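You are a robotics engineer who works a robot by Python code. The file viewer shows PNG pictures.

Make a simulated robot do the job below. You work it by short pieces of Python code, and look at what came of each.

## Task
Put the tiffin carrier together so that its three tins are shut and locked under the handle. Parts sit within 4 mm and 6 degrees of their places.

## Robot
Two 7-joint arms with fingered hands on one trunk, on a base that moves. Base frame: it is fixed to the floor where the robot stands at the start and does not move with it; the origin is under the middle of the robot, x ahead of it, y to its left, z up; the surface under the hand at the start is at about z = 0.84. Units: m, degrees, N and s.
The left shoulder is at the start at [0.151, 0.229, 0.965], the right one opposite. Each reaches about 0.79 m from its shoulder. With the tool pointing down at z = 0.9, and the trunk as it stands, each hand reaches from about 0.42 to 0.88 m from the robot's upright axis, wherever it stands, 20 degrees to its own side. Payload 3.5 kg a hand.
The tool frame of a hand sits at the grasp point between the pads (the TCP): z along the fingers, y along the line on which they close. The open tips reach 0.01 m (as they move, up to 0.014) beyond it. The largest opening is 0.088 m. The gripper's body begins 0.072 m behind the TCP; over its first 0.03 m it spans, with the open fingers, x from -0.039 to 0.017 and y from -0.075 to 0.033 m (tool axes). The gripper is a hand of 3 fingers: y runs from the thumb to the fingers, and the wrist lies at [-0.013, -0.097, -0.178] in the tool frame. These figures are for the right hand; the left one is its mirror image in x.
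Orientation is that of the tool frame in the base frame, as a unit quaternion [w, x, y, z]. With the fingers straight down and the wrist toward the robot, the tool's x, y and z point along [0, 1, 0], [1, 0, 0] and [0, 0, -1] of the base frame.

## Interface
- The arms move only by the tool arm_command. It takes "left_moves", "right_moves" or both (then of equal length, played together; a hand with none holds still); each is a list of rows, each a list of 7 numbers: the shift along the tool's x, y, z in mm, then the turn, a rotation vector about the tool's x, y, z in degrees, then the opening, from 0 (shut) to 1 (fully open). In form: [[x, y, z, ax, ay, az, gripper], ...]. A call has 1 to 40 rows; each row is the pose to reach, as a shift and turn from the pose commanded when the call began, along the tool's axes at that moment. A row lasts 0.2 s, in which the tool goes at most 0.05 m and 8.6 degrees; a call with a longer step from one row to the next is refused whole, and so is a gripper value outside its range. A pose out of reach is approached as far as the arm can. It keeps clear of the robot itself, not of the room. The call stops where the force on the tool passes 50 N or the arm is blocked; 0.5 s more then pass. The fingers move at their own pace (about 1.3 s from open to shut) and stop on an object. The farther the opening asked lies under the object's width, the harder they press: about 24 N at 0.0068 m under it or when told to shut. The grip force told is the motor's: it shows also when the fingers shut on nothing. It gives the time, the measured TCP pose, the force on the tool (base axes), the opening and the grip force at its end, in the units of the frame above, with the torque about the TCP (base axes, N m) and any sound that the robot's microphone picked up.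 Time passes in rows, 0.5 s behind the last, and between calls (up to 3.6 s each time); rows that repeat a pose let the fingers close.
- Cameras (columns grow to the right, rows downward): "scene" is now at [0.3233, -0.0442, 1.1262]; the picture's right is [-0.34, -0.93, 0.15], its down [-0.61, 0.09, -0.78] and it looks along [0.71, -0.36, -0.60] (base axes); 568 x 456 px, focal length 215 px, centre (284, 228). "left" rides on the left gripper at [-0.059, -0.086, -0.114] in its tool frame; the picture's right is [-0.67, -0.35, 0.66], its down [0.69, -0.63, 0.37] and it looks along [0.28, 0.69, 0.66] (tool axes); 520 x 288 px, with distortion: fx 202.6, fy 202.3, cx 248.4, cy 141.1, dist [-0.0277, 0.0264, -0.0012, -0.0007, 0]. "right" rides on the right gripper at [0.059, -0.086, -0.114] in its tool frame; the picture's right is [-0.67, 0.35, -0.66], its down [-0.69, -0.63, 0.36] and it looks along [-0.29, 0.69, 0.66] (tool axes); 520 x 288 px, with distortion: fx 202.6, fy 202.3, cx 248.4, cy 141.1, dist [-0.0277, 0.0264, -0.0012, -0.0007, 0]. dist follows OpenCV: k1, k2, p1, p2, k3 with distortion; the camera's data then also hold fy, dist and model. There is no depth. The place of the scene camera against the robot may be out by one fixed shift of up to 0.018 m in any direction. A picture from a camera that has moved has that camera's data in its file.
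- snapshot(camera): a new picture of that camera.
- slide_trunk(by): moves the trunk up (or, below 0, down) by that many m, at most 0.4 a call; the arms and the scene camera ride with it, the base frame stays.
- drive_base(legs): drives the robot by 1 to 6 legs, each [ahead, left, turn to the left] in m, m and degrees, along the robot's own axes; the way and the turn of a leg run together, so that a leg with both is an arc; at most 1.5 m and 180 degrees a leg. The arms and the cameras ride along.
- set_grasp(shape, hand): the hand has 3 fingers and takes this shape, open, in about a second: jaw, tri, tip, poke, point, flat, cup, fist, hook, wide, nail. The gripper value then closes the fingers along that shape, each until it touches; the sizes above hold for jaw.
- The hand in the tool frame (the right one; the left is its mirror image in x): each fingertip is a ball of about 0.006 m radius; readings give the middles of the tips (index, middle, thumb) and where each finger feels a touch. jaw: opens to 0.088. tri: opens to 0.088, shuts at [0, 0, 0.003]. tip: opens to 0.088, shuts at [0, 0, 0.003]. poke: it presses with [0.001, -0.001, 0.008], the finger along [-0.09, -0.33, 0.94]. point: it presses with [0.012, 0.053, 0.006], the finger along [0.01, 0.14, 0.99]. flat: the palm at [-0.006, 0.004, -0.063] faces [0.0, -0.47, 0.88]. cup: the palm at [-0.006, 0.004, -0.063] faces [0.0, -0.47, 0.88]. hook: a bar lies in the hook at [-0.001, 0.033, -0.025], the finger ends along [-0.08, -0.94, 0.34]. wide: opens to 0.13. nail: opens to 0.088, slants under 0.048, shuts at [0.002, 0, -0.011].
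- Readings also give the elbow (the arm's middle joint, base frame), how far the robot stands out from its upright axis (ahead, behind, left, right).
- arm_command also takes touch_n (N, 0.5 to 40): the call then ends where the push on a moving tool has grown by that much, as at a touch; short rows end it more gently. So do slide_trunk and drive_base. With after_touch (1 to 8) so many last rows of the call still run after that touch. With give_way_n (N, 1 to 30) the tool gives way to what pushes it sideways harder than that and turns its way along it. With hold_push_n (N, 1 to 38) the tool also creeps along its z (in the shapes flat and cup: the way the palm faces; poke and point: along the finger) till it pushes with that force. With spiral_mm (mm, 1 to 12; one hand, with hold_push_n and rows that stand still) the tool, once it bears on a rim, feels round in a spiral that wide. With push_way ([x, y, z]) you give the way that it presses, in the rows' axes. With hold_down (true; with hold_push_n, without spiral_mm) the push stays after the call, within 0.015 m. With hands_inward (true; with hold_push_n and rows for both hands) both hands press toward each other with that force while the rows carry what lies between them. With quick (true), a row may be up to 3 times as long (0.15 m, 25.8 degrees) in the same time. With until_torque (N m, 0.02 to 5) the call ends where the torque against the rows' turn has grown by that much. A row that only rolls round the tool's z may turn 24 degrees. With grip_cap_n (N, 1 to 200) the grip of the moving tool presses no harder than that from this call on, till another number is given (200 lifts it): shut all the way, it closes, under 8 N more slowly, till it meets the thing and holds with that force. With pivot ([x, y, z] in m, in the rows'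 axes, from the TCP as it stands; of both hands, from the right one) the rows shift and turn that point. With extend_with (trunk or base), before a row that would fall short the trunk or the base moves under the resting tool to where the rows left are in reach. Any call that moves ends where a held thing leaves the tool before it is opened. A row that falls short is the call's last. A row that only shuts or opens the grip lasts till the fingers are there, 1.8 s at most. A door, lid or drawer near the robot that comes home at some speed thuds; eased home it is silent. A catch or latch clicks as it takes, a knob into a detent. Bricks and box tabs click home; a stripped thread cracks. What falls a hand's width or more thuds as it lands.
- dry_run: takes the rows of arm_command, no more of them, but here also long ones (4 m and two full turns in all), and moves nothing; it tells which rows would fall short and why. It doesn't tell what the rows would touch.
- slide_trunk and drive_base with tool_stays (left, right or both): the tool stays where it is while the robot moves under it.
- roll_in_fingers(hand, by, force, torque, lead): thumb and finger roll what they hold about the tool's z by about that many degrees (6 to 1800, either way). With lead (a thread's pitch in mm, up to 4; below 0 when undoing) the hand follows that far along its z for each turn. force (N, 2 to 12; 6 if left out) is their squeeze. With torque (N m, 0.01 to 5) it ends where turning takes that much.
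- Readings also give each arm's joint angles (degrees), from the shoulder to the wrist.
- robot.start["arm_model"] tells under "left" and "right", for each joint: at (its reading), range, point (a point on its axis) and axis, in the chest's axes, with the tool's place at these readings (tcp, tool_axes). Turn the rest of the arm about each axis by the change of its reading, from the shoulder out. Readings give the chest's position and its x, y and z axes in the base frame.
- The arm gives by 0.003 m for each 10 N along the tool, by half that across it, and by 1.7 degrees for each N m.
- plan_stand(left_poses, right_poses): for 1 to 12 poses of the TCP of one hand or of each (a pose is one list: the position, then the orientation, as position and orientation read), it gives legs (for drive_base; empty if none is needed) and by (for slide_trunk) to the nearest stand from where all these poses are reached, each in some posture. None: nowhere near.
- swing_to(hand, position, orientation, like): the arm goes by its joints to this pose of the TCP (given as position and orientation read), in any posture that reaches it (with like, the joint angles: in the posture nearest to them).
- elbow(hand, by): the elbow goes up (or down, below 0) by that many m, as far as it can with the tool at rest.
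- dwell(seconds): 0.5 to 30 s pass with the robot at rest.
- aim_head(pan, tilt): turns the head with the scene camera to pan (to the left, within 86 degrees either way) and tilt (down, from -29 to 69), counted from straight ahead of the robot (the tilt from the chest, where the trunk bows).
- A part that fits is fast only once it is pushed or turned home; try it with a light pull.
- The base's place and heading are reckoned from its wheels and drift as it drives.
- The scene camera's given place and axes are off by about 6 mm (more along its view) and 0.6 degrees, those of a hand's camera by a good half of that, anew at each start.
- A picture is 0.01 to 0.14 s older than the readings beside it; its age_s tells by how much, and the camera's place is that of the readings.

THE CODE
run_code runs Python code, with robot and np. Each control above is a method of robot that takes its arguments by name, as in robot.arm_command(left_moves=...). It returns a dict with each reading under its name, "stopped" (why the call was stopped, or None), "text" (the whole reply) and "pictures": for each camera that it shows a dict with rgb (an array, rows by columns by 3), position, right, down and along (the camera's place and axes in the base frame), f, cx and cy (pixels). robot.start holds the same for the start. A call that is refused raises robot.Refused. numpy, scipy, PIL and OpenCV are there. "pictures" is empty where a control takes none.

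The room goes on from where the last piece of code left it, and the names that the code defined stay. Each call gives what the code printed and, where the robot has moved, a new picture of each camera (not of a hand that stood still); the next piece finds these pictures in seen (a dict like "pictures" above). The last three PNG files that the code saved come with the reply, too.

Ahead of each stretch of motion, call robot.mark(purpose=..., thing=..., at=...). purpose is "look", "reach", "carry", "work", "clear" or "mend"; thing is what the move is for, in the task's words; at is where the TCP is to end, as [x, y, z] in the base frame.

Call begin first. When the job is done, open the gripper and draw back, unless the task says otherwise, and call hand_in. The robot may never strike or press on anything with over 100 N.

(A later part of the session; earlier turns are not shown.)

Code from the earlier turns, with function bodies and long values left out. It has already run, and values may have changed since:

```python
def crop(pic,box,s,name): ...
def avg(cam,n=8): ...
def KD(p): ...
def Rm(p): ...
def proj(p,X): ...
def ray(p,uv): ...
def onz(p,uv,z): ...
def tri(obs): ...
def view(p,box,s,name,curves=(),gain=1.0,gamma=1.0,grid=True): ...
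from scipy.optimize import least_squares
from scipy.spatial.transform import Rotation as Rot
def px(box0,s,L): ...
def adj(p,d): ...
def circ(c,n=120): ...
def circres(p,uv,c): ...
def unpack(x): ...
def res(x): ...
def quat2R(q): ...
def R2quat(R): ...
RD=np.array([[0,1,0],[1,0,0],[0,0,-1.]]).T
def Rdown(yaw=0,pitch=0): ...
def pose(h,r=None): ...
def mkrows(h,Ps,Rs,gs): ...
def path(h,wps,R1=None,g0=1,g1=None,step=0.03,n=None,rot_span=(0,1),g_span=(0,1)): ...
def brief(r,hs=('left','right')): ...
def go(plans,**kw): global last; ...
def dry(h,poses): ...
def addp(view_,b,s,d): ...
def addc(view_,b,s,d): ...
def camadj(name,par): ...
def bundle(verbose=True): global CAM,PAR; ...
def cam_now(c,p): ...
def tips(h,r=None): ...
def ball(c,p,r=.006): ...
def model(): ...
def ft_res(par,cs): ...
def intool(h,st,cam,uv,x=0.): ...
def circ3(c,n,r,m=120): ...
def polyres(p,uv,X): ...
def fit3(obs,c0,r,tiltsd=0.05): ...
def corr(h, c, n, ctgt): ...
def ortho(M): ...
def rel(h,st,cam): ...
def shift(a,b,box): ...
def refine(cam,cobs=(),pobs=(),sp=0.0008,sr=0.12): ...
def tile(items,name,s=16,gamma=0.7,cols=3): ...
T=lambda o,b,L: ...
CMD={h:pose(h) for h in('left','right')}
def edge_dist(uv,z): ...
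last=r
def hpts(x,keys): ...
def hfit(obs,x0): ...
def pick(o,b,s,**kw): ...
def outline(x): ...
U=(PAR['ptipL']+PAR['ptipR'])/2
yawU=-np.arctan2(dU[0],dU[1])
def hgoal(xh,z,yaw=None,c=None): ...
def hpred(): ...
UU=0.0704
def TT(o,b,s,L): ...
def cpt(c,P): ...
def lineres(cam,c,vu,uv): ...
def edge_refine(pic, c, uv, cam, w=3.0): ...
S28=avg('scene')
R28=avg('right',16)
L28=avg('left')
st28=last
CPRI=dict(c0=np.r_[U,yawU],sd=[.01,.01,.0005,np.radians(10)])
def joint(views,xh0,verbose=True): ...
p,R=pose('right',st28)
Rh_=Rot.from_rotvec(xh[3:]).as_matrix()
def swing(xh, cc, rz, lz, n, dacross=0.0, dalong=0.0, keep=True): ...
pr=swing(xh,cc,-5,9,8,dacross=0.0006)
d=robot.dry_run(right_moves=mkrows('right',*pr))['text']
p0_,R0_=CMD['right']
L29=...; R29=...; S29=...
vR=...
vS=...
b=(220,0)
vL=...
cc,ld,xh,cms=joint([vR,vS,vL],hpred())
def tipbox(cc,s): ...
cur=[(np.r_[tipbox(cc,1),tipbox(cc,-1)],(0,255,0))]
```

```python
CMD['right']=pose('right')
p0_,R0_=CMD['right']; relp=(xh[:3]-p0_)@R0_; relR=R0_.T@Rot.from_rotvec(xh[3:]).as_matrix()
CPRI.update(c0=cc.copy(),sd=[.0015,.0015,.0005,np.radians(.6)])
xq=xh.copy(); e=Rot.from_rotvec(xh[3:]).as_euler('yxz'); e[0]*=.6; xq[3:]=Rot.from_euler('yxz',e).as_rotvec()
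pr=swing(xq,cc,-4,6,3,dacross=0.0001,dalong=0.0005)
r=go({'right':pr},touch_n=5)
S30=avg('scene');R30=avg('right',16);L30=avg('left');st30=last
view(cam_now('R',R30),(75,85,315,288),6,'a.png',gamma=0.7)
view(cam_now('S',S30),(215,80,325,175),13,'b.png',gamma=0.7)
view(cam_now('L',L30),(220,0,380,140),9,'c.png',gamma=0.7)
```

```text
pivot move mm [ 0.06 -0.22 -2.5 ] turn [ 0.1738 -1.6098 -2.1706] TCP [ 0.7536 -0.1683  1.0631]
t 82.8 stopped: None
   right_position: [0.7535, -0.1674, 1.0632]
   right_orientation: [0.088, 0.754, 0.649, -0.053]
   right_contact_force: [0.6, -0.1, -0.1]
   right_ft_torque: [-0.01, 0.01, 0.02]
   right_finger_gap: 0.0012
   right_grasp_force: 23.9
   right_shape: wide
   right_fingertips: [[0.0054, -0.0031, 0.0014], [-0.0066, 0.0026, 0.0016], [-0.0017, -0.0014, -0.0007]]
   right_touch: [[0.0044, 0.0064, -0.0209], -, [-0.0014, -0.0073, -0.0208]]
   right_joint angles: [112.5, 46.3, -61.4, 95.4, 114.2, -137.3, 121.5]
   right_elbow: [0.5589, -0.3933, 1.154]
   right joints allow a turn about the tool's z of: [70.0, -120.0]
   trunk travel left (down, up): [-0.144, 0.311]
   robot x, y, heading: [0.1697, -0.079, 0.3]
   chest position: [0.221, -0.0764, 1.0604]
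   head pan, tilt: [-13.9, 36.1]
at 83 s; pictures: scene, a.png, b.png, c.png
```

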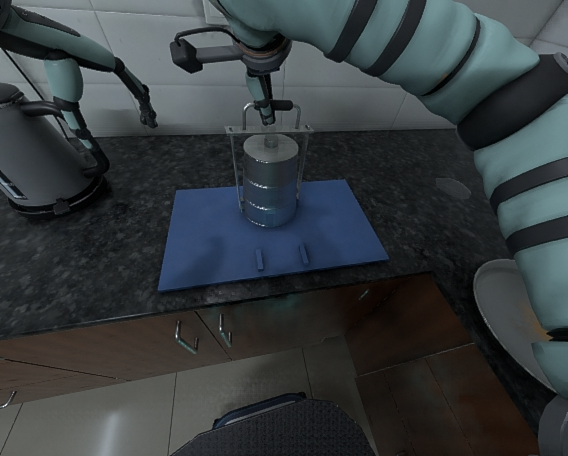

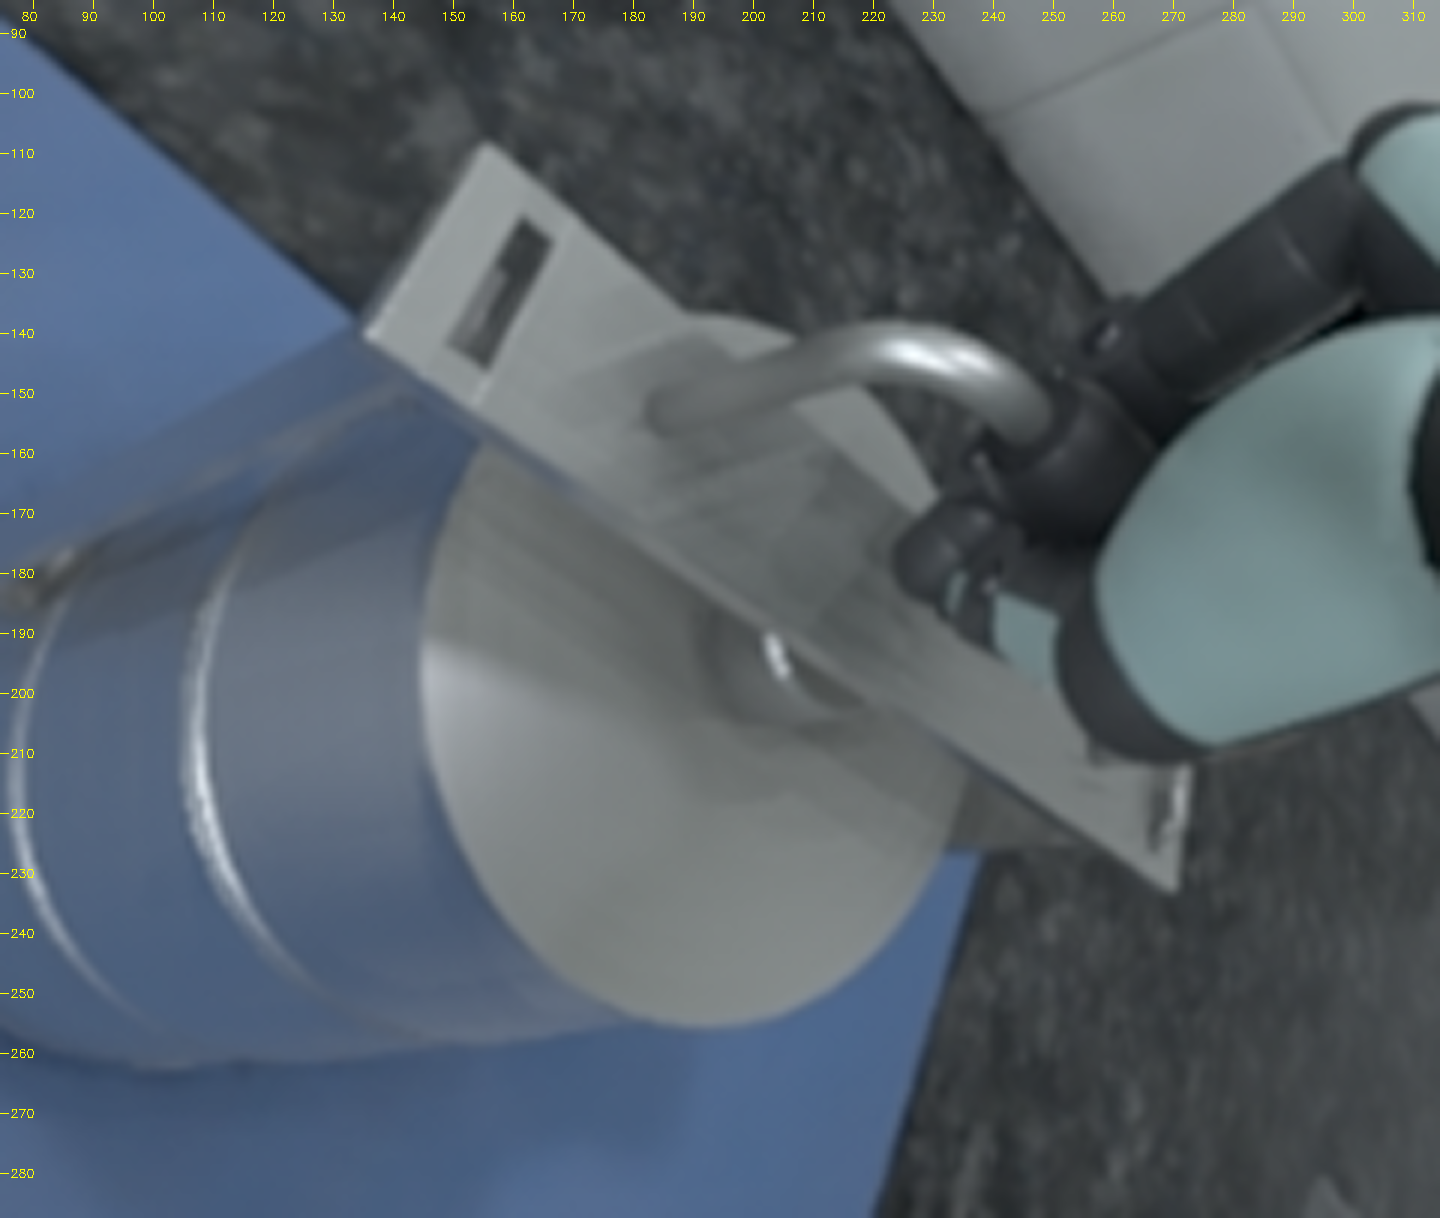

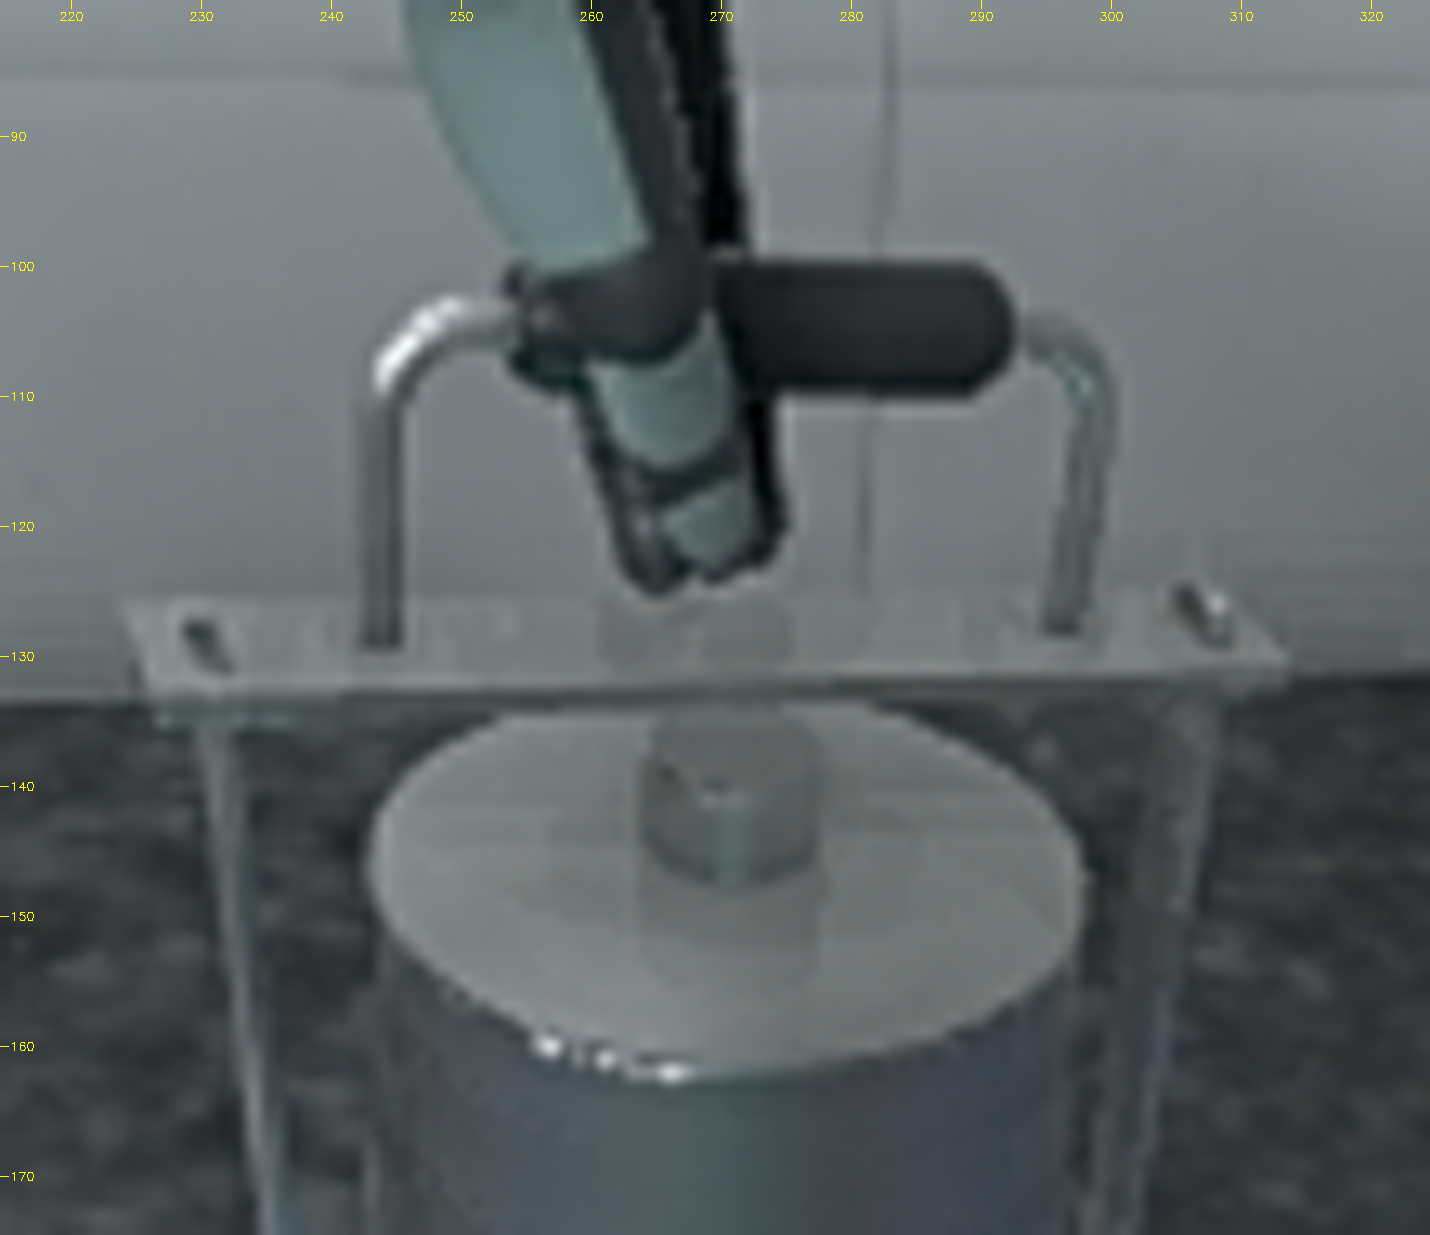

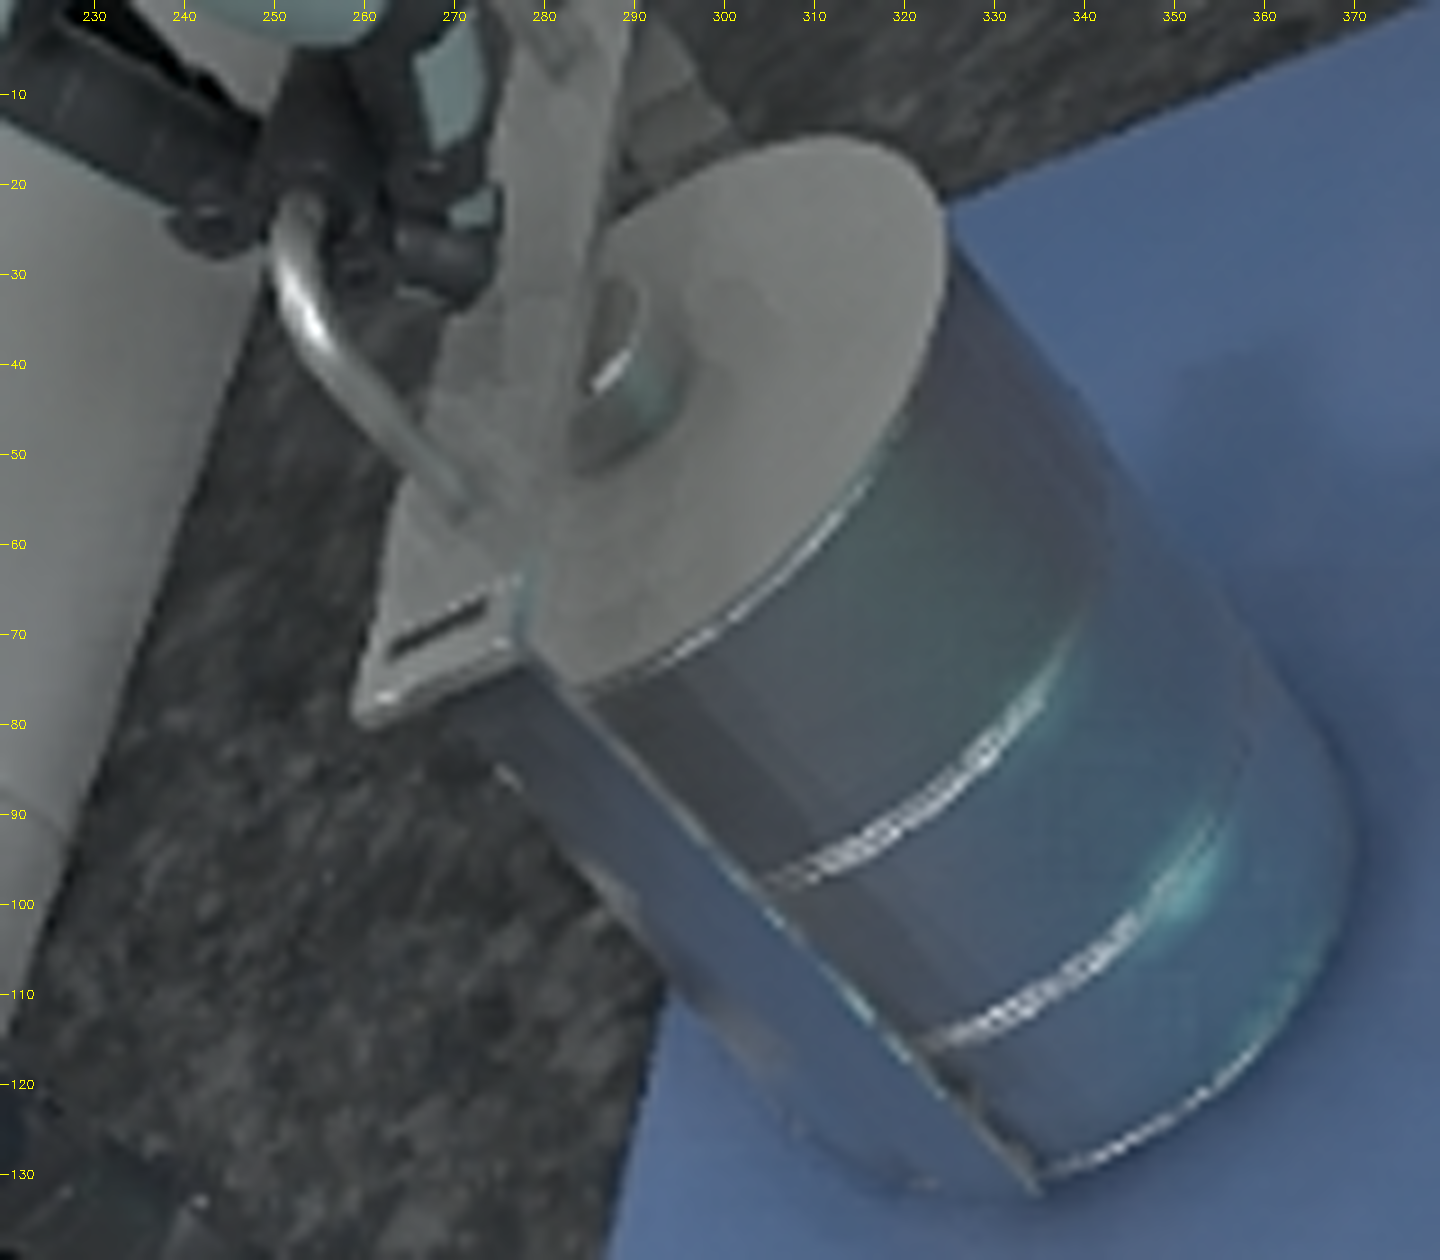

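```python
b=(75,85)
vR=dict(cam=cam_now('R',R30),lines=[((.008,UU+.0012),px(b,6,[(300,350)]),1.),((-.008,-UU-.0012),px(b,6,[(955,852),(1060,848)]),.6)],
 cp=[((.0052,UU-.0012,0),px(b,6,[(509,272)])[0],.8),((0,-UU,0),px(b,6,[(1180,800)])[0],1.)],
 lid=px(b,6,[(480,447),(440,540),(421,670),(441,800),(505,920),(595,1000),(710,1029),(820,1000),(912,915),(966,790),(720,313),(790,332),(870,390),(930,485)]),
 h=pick((0,0),b,6,LF=(488,140),LN=(362,336),lof=(523,213),lif=(556,241),lon=(446,343),lin=(486,374),RN=(1176,894)))
b=(215,80)
vS2=dict(vS,cam=cam_now('S',S30),h=pick((0,0),b,13,LF=(118,603),LN=(155,697),l=(210,646),RN=(1293,662)))
b=(220,0)
vL2=dict(vL,cam=cam_now('L',L30),h=pick((0,0),b,9,LF=(354,710),LN=(512,640),l=(438,628)))
print(shift(S29,S30,(240,150,305,225)),shift(L29,L30,(300,20,380,135)))
cc,ld,xh,cms=joint([vR,vS2,vL2],hpred(),False)
```

```text
[-0.0533 -0.0031] [-0.0644  0.0558]
cost 33.7 114 carrier [ 0.752  -0.173   1.0473] 5.510185467348091 lid [ 0.752  -0.1738  1.0147  0.0513]
handle [ 0.7512 -0.1729  1.0481] pitch,roll,yaw (about u, v, z) [1.6936 4.585  5.8064] sd [0.2191 0.7035 0.2146]
slot - tip (mm: across, along, up) L,R [-1.07 -0.09  6.43 -0.35  0.57 -4.8 ] sd [0.5  0.35 0.67 0.51 0.35 0.71]
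at 83 s; pictures: none, as the robot has not moved
```

```python
CMD['right']=pose('right')
xq=xh.copy(); e=Rot.from_rotvec(xh[3:]).as_euler('yxz'); e[0]*=.6; xq[3:]=Rot.from_euler('yxz',e).as_rotvec()
Ps,Rs,gs=swing(xq,cc,-5,-5,4,dacross=0.0,dalong=0.0002)
pe=Ps[-1]
for z in (0.003,0.006,0.009,0.012,0.014): Ps.append(pe-[0,0,z]);Rs.append(Rs[-1]);gs.append(0)
d=robot.dry_run(right_moves=mkrows('right',Ps,Rs,gs))['text']; print(d)
r=go({'right':(Ps,Rs,gs)},touch_n=7)
S31=avg('scene');R31=avg('right',16);L31=avg('left');st31=last
view(cam_now('R',R31),(75,85,315,288),6,'a.png',gamma=0.7)
view(cam_now('S',S31),(215,80,325,175),13,'b.png',gamma=0.7)
view(cam_now('L',L31),(220,0,380,140),9,'c.png',gamma=0.7)
```

```text
pivot move mm [ 0.42 -0.39 -0.19] turn [-4.4624 -1.4627 -0.3367] TCP [ 0.7539 -0.1662  1.057 ]
every row is in reach
right fingertips at the last pose, as now bent (base frame): [[0.753, -0.162, 1.04], [0.757, -0.174, 1.043], [0.754, -0.168, 1.044]]
t 85.3 stopped: stopped in row 9 (right hand): the force on the tool changed by as much as was asked; the commanded pose now lies on the row's line, as far along as the tool got
   right_position: [0.7545, -0.1681, 1.0463]
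   right_orientation: [0.127, 0.753, 0.642, -0.072]
   right_contact_force: [-0.6, 0.8, -0.9]
   right_ft_torque: [-0.03, 0.02, 0.01]
   right_finger_gap: 0.0001
   right_grasp_force: 24.5
   right_shape: wide
   right_fingertips: [[0.0046, -0.0042, 0.0012], [-0.0083, 0.0039, 0.0015], [-0.0017, 0.0, -0.0008]]
   right_touch: [[0.0048, 0.0055, -0.0254], -, [-0.0002, -0.0079, -0.0249]]
   right_joint angles: [111.3, 44.2, -64.0, 96.5, 112.3, -140.4, 124.3]
   right_elbow: [0.5632, -0.3831, 1.1471]
   right joints allow a turn about the tool's z of: [70.0, -120.0]
   trunk travel left (down, up): [-0.146, 0.308]
   robot x, y, heading: [0.1697, -0.079, 0.3]
   chest position: [0.2189, -0.0772, 1.0624]
   head pan, tilt: [-13.9, 36.1]
   heard: snap
   stopped in row 9 (right hand): the force on the tool changed by as much as was asked; the commanded pose now lies on the row's line, as far along as the tool got
at 85 s; pictures: scene, right, a.png, b.png, c.png
```

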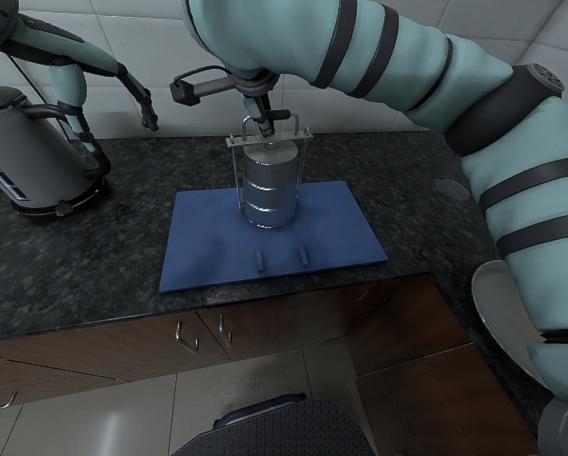

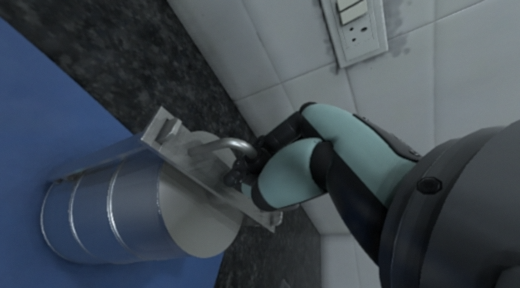

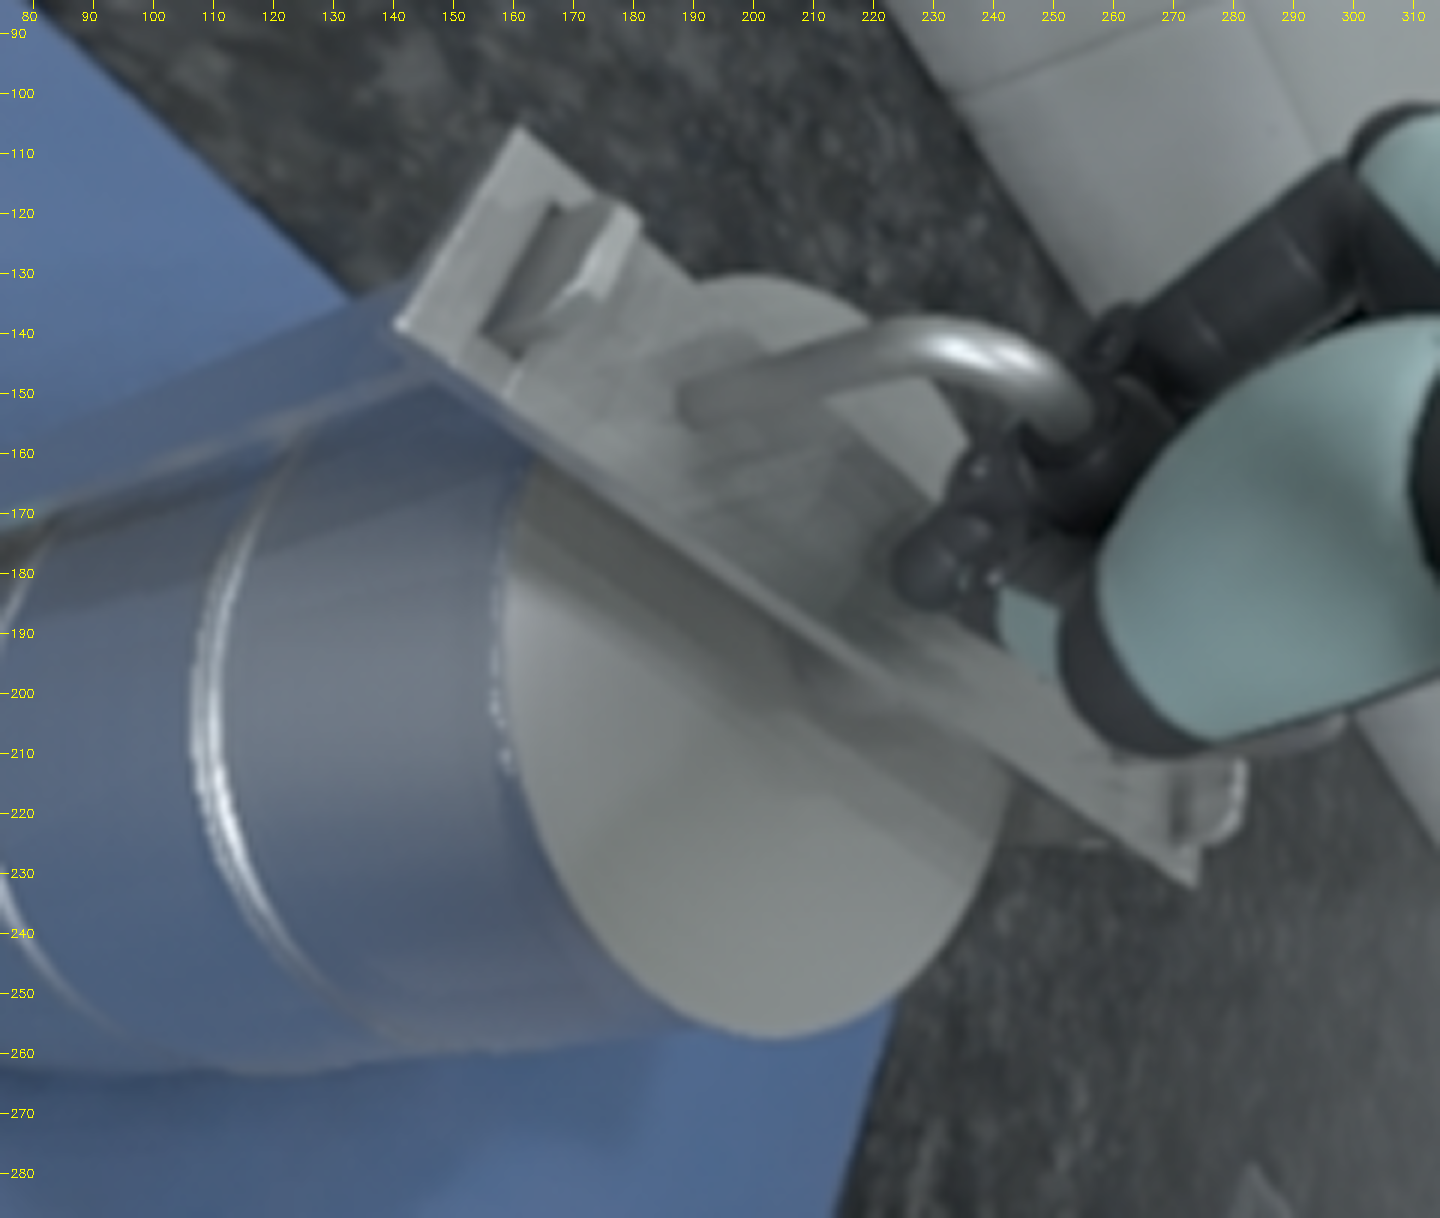

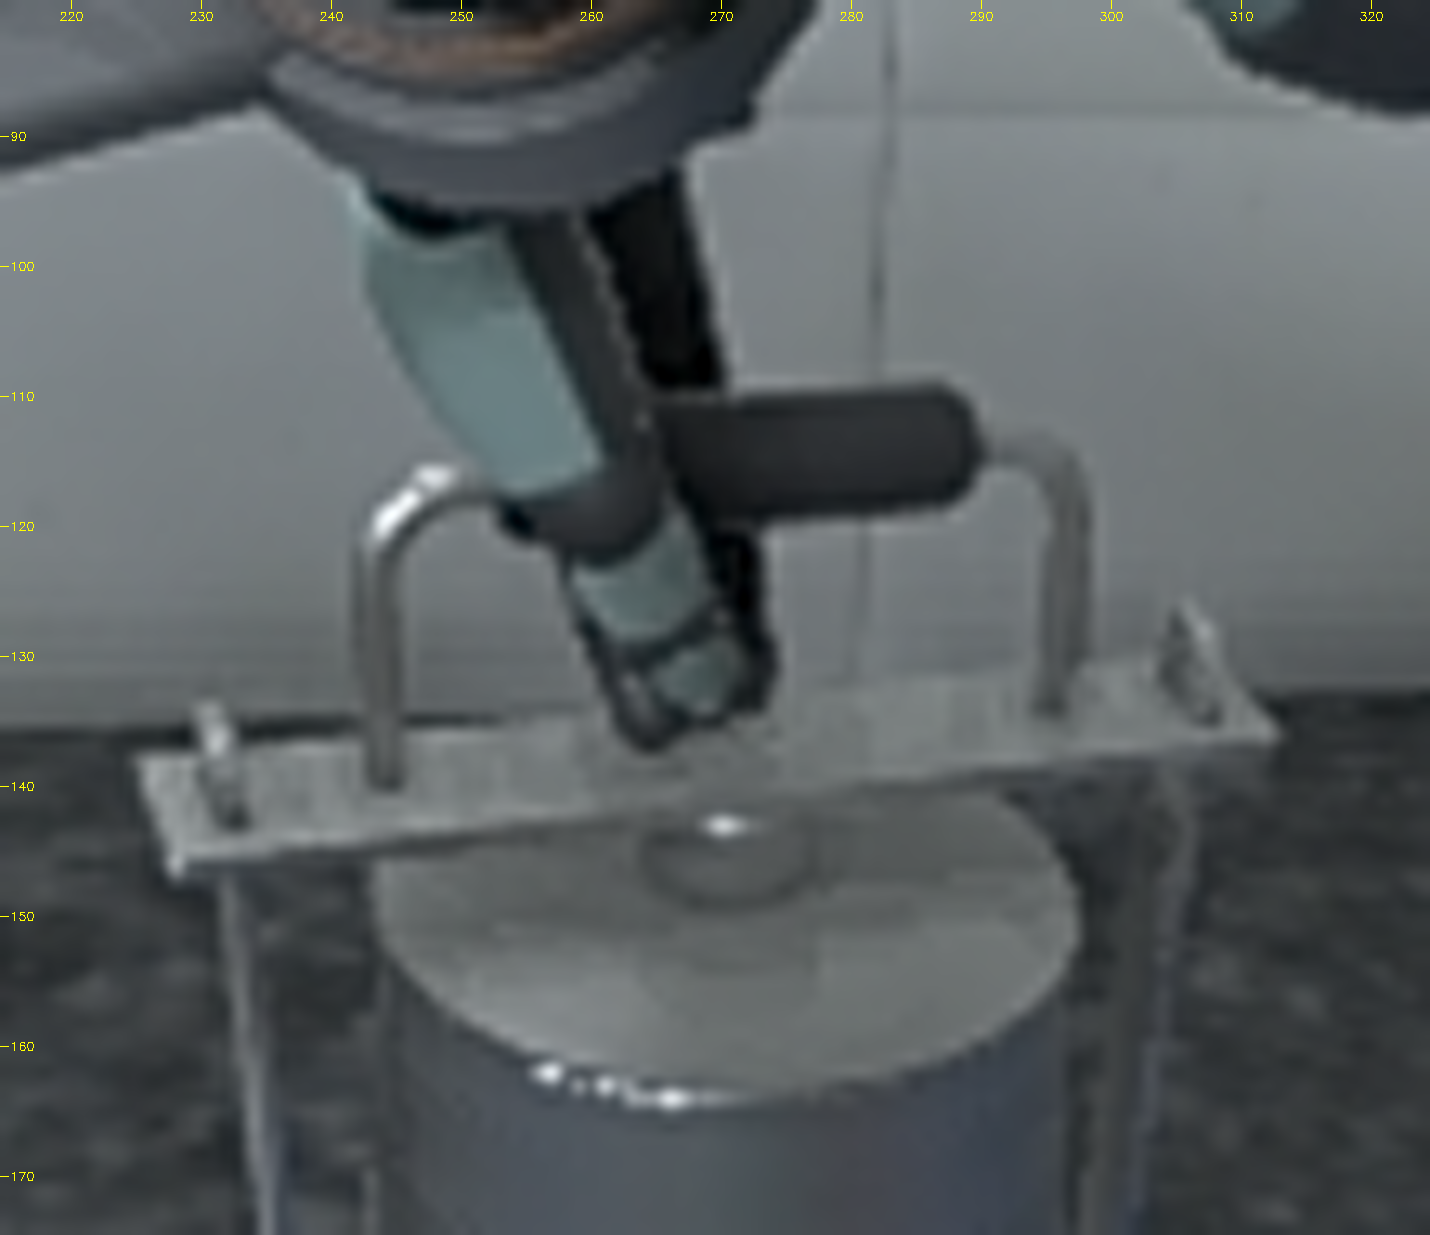

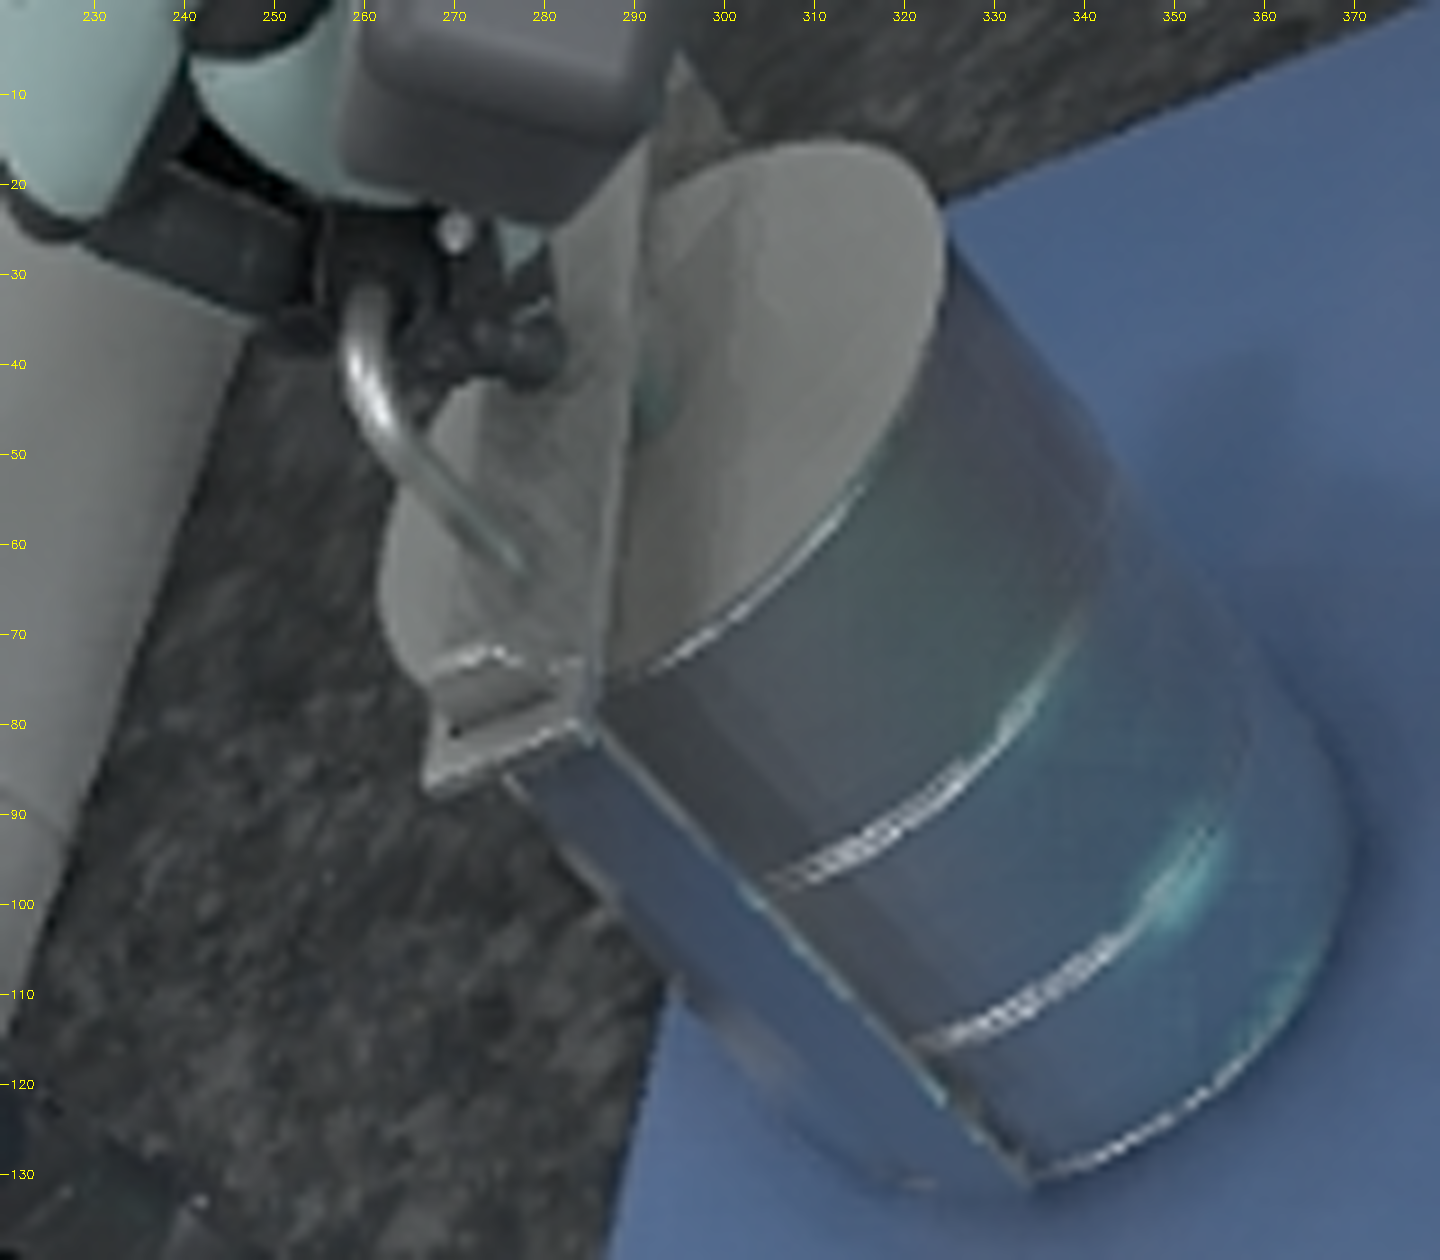

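```python
b=(75,85)
vR=dict(cam=cam_now('R',R31),cp=[((0,UU,0),px(b,6,[(610,250)])[0],1.),((0,-UU,0),px(b,6,[(1240,785)])[0],1.)],lines=[((-.008,-UU-.0012),px(b,6,[(1020,847),(1100,845)]),.6)],
 lid=px(b,6,[(535,465),(508,560),(504,680),(530,820),(590,935),(680,1012),(780,1039),(880,1010),(960,925),(1005,800),(740,273),(820,290),(955,410)]),
 h=pick((0,0),b,6,LF=(521,122),LN=(395,325),lof=(556,200),lon=(480,337),lin=(517,364),RN=(1195,888)))
b=(215,80)
vS=dict(cam=cam_now('S',S31),lines=[((0,UU),px(b,13,[(232,900),(248,1050),(268,1200)]),.5),((-.008,-UU-.0012),px(b,13,[(1195,850),(1172,1020),(1148,1200)]),.5)],
 lid=px(b,13,[(372,895),(392,950),(480,1025),(620,1085),(760,1100),(925,1070),(1045,1000),(1080,915),(1030,820)]),
 h=pick((0,0),b,13,LF=(134,758),LN=(174,860),RN=(1282,738)))
b=(220,0)
vL=dict(cam=cam_now('L',L31),cp=[((0,UU,0),px(b,9,[(465,660)])[0],.6)],lines=[((-.008,UU),px(b,9,[(640,770),(745,885)]),.5)],
 lid=px(b,9,[(380,590),(398,495),(400,660),(700,170),(830,140),(912,168),(946,260),(920,380),(846,503),(750,606),(640,677)]),
 h=pick((0,0),b,9,LF=(423,783),LN=(585,715)))
cc,ld,xh,cms=joint([vR,vS,vL],np.r_[cc[:2],1.036,0,0,cc[3]],False)
robot.mark(purpose='work',thing='handle',at=[0.7545,-0.168,1.048])
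CMD['right']=pose('right'); p,R=CMD['right']
r=go({'right':([p+[0,0,z] for z in (0.0006,0.0012,0.0018,0.0024,0.003)],[R]*5,[0]*5)},touch_n=2.5)
S32=avg('scene');R32=avg('right');L32=avg('left')
print('handle shift px',shift(S31,S32,(274,104,314,142)),'stack',shift(S31,S32,(240,150,305,225)),'left cam, plate end',shift(L31,L32,(262,50,292,90)))
view(cam_now('S',S32),(215,80,325,175),13,'b.png',gamma=0.7)
```

```text
cost 22.2 97 carrier [ 0.7516 -0.173   1.0473] 5.695478262256979 lid [ 0.7517 -0.1737  1.0146  0.0513]
handle [ 0.7514 -0.173   1.0364] pitch,roll,yaw (about u, v, z) [0.4891 0.8285 6.0343] sd [0.2347 0.7431 0.2202]
slot - tip (mm: across, along, up) L,R [ -0.61  -0.08  -9.81   0.22   0.14 -11.85] sd [0.57 0.44 0.68 0.54 0.45 0.68]
t 86.8 stopped: stopped in row 5 (right hand): the force on the tool changed by as much as was asked; the commanded pose now lies on the row's line, as far along as the tool got
   right_position: [0.7548, -0.1653, 1.0467]
   right_orientation: [0.127, 0.753, 0.642, -0.071]
   right_contact_force: [-1.2, 1.1, -0.1]
   right_ft_torque: [-0.03, -0.02, 0.01]
   right_finger_gap: 0.0001
   right_grasp_force: 23.4
   right_shape: wide
   right_fingertips: [[0.0046, -0.0045, 0.0009], [-0.0083, 0.0039, 0.0015], [-0.0017, 0.0, -0.0008]]
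   right_touch: [[0.0051, 0.0046, -0.0263], -, [0.0004, -0.0078, -0.0258]]
   right_joint angles: [111.3, 44.1, -64.1, 96.3, 112.2, -140.3, 124.1]
   right_elbow: [0.5636, -0.3841, 1.1479]
   right joints allow a turn about the tool's z of: [70.0, -120.0]
   trunk travel left (down, up): [-0.146, 0.308]
   robot x, y, heading: [0.1697, -0.079, 0.3]
   chest position: [0.219, -0.0769, 1.0626]
   head pan, tilt: [-13.9, 36.1]
   stopped in row 5 (right hand): the force on the tool changed by as much as was asked; the commanded pose now lies on the row's line, as far along as the tool got
handle shift px [-0.3808 -0.0336] stack [-0.2935 -0.0697] left cam, plate end [-0.4444  0.3775]
at 87 s; pictures: scene, b.png
```

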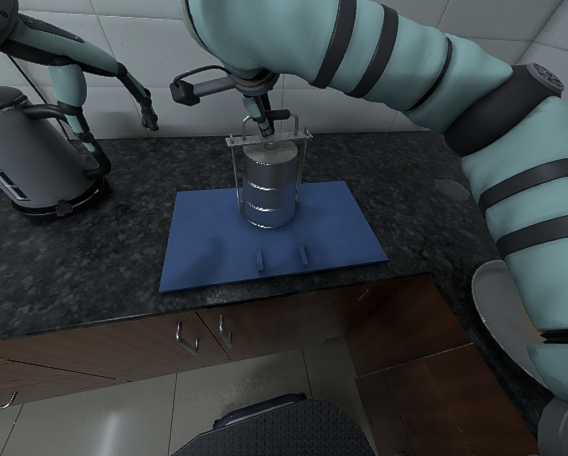

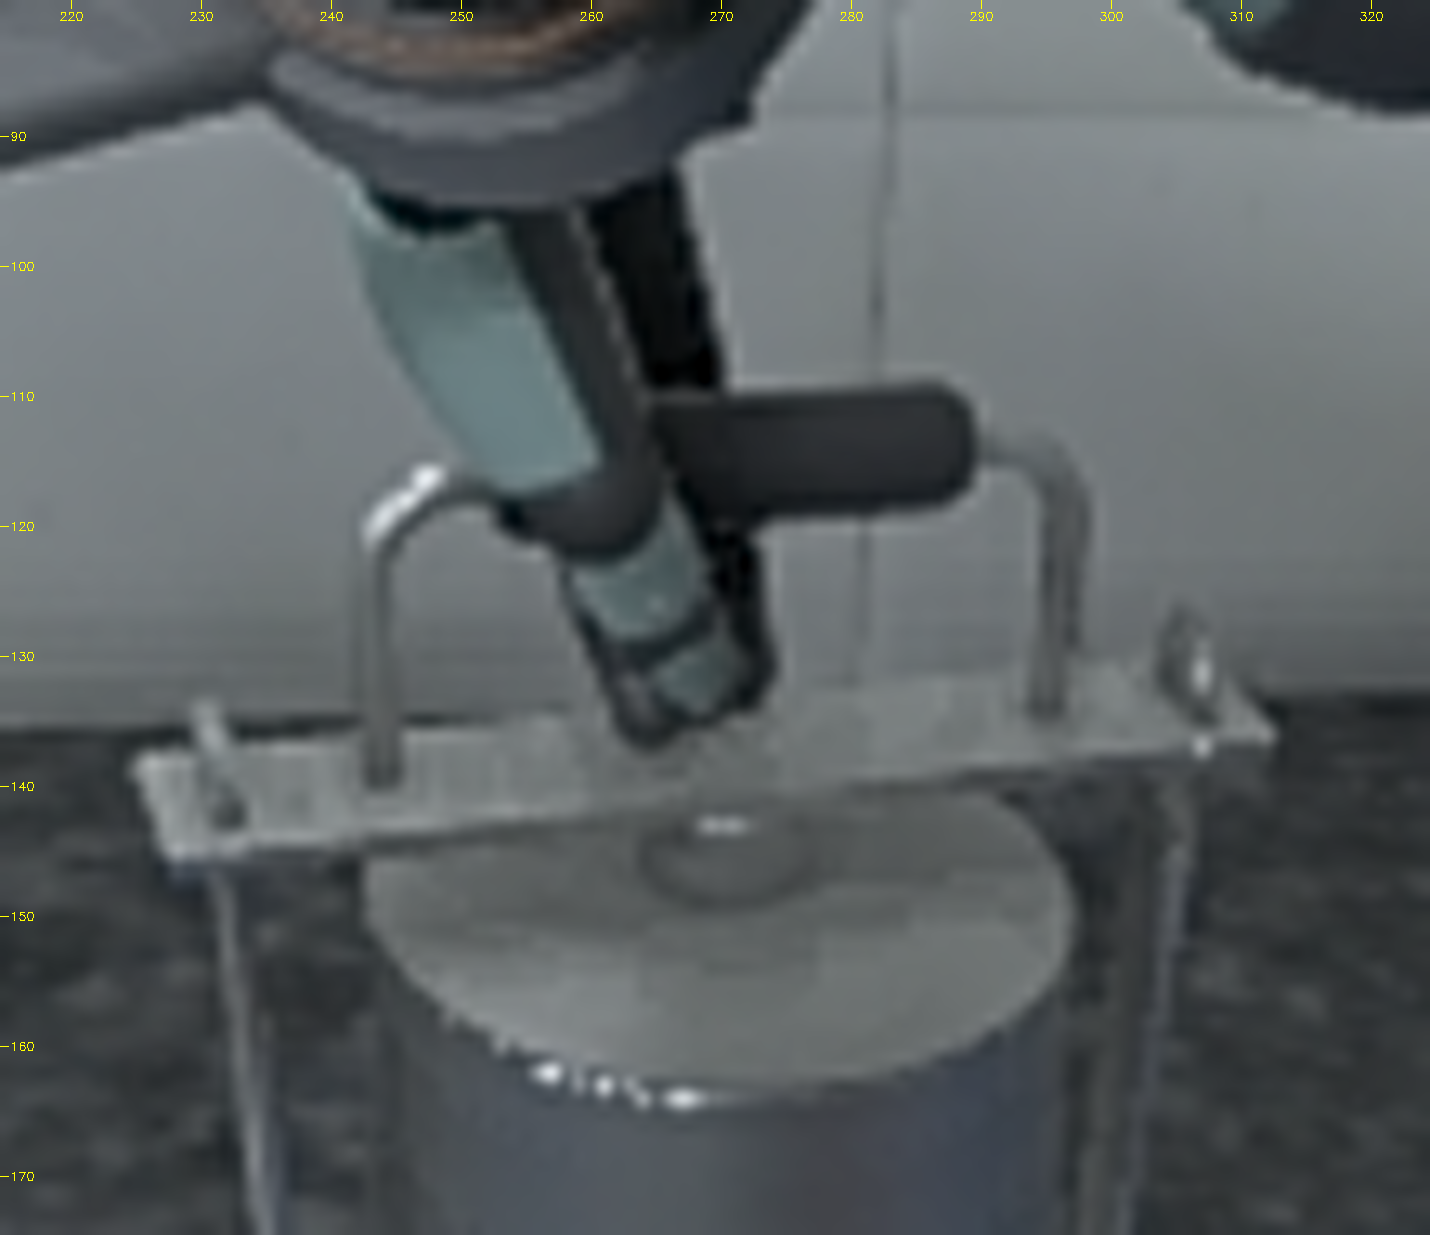

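```python
p,R=pose('right'); CMD['right']=(p,R)
end=[0.68,-0.31,1.17]
robot.mark(purpose='clear',thing='handle',at=end)
r=go({'right':([p,p+[0,0,.001],p+[0,0,.004]],[R]*3,[0.2,0.35,0.5])})
S33=avg('scene'); print('handle shift px',shift(S32,S33,(280,104,314,142)),'stack',shift(S32,S33,(240,150,305,225)))
if r['right_finger_gap']>0.045 and 'heard' not in r['text']:
    p=CMD['right'][0]
    pr=path('right',[p+[0,0.004,0.04],p+[-0.004,0.0,0.08],[0.725,-0.225,1.158],end],RD,g0=0.5,g1=1,step=0.03,rot_span=(.3,1),g_span=(0,.8))
    d=robot.dry_run(right_moves=mkrows('right',*pr))['text']; print(d)
    if d.startswith('every'): r=go({'right':pr})
S34=avg('scene');R34=avg('right',16);L34=avg('left');st34=last
view(cam_now('S',S34),(205,90,345,240),9,'a.png',gamma=0.7)
view(cam_now('R',R34),(0,0,240,220),6,'b.png',gamma=0.7)
view(cam_now('L',L34),(230,0,390,140),9,'c.png',gamma=0.7)
```

```text
t 89.1 stopped: None
   right_position: [0.7559, -0.1665, 1.0505]
   right_orientation: [0.127, 0.753, 0.642, -0.072]
   right_contact_force: [-0.4, -0.8, 0.7]
   right_ft_torque: [-0.05, 0.04, 0.03]
   right_finger_gap: 0.0602
   right_grasp_force: 0.0
   right_shape: wide
   right_fingertips: [[0.0046, 0.0365, 0.0034], [-0.0085, 0.0367, 0.0023], [-0.0003, -0.0368, 0.0016]]
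   right_joint angles: [111.8, 44.2, -64.1, 96.0, 112.7, -140.3, 123.9]
   right_elbow: [0.5629, -0.3836, 1.1502]
   right joints allow a turn about the tool's z of: [70.0, -120.0]
   trunk travel left (down, up): [-0.146, 0.308]
   robot x, y, heading: [0.1697, -0.079, 0.3]
   chest position: [0.2191, -0.0772, 1.0625]
   head pan, tilt: [-13.9, 36.1]
handle shift px [-0.3332  0.2024] stack [-0.5625  0.1217]
every row is in reach
right fingertips at the last pose, as now bent (base frame): [[0.717, -0.307, 1.167], [0.717, -0.321, 1.167], [0.643, -0.312, 1.168]]
t 92.0 stopped: None
   right_position: [0.68, -0.3131, 1.1689]
   right_orientation: [0.001, 0.706, 0.709, 0.002]
   right_contact_force: [-0.6, 0.0, -0.1]
   right_ft_torque: [0.06, 0.02, 0.04]
   right_finger_gap: 0.1289
   right_grasp_force: 0.0
   right_shape: wide
   right_fingertips: [[0.0052, 0.0713, -0.0117], [-0.0093, 0.0713, -0.0109], [-0.0002, -0.0715, -0.0131]]
   right_joint angles: [109.7, 77.5, -43.7, 104.5, 133.6, -129.5, 98.4]
   right_elbow: [0.4596, -0.525, 1.1804]
   right joints allow a turn about the tool's z of: [80.0, -70.0]
   trunk travel left (down, up): [-0.146, 0.308]
   robot x, y, heading: [0.1696, -0.079, 0.3]
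   chest position: [0.2183, -0.0771, 1.0636]
   head pan, tilt: [-13.9, 36.1]
at 92 s; pictures: scene, right, a.png, b.png, c.png
```

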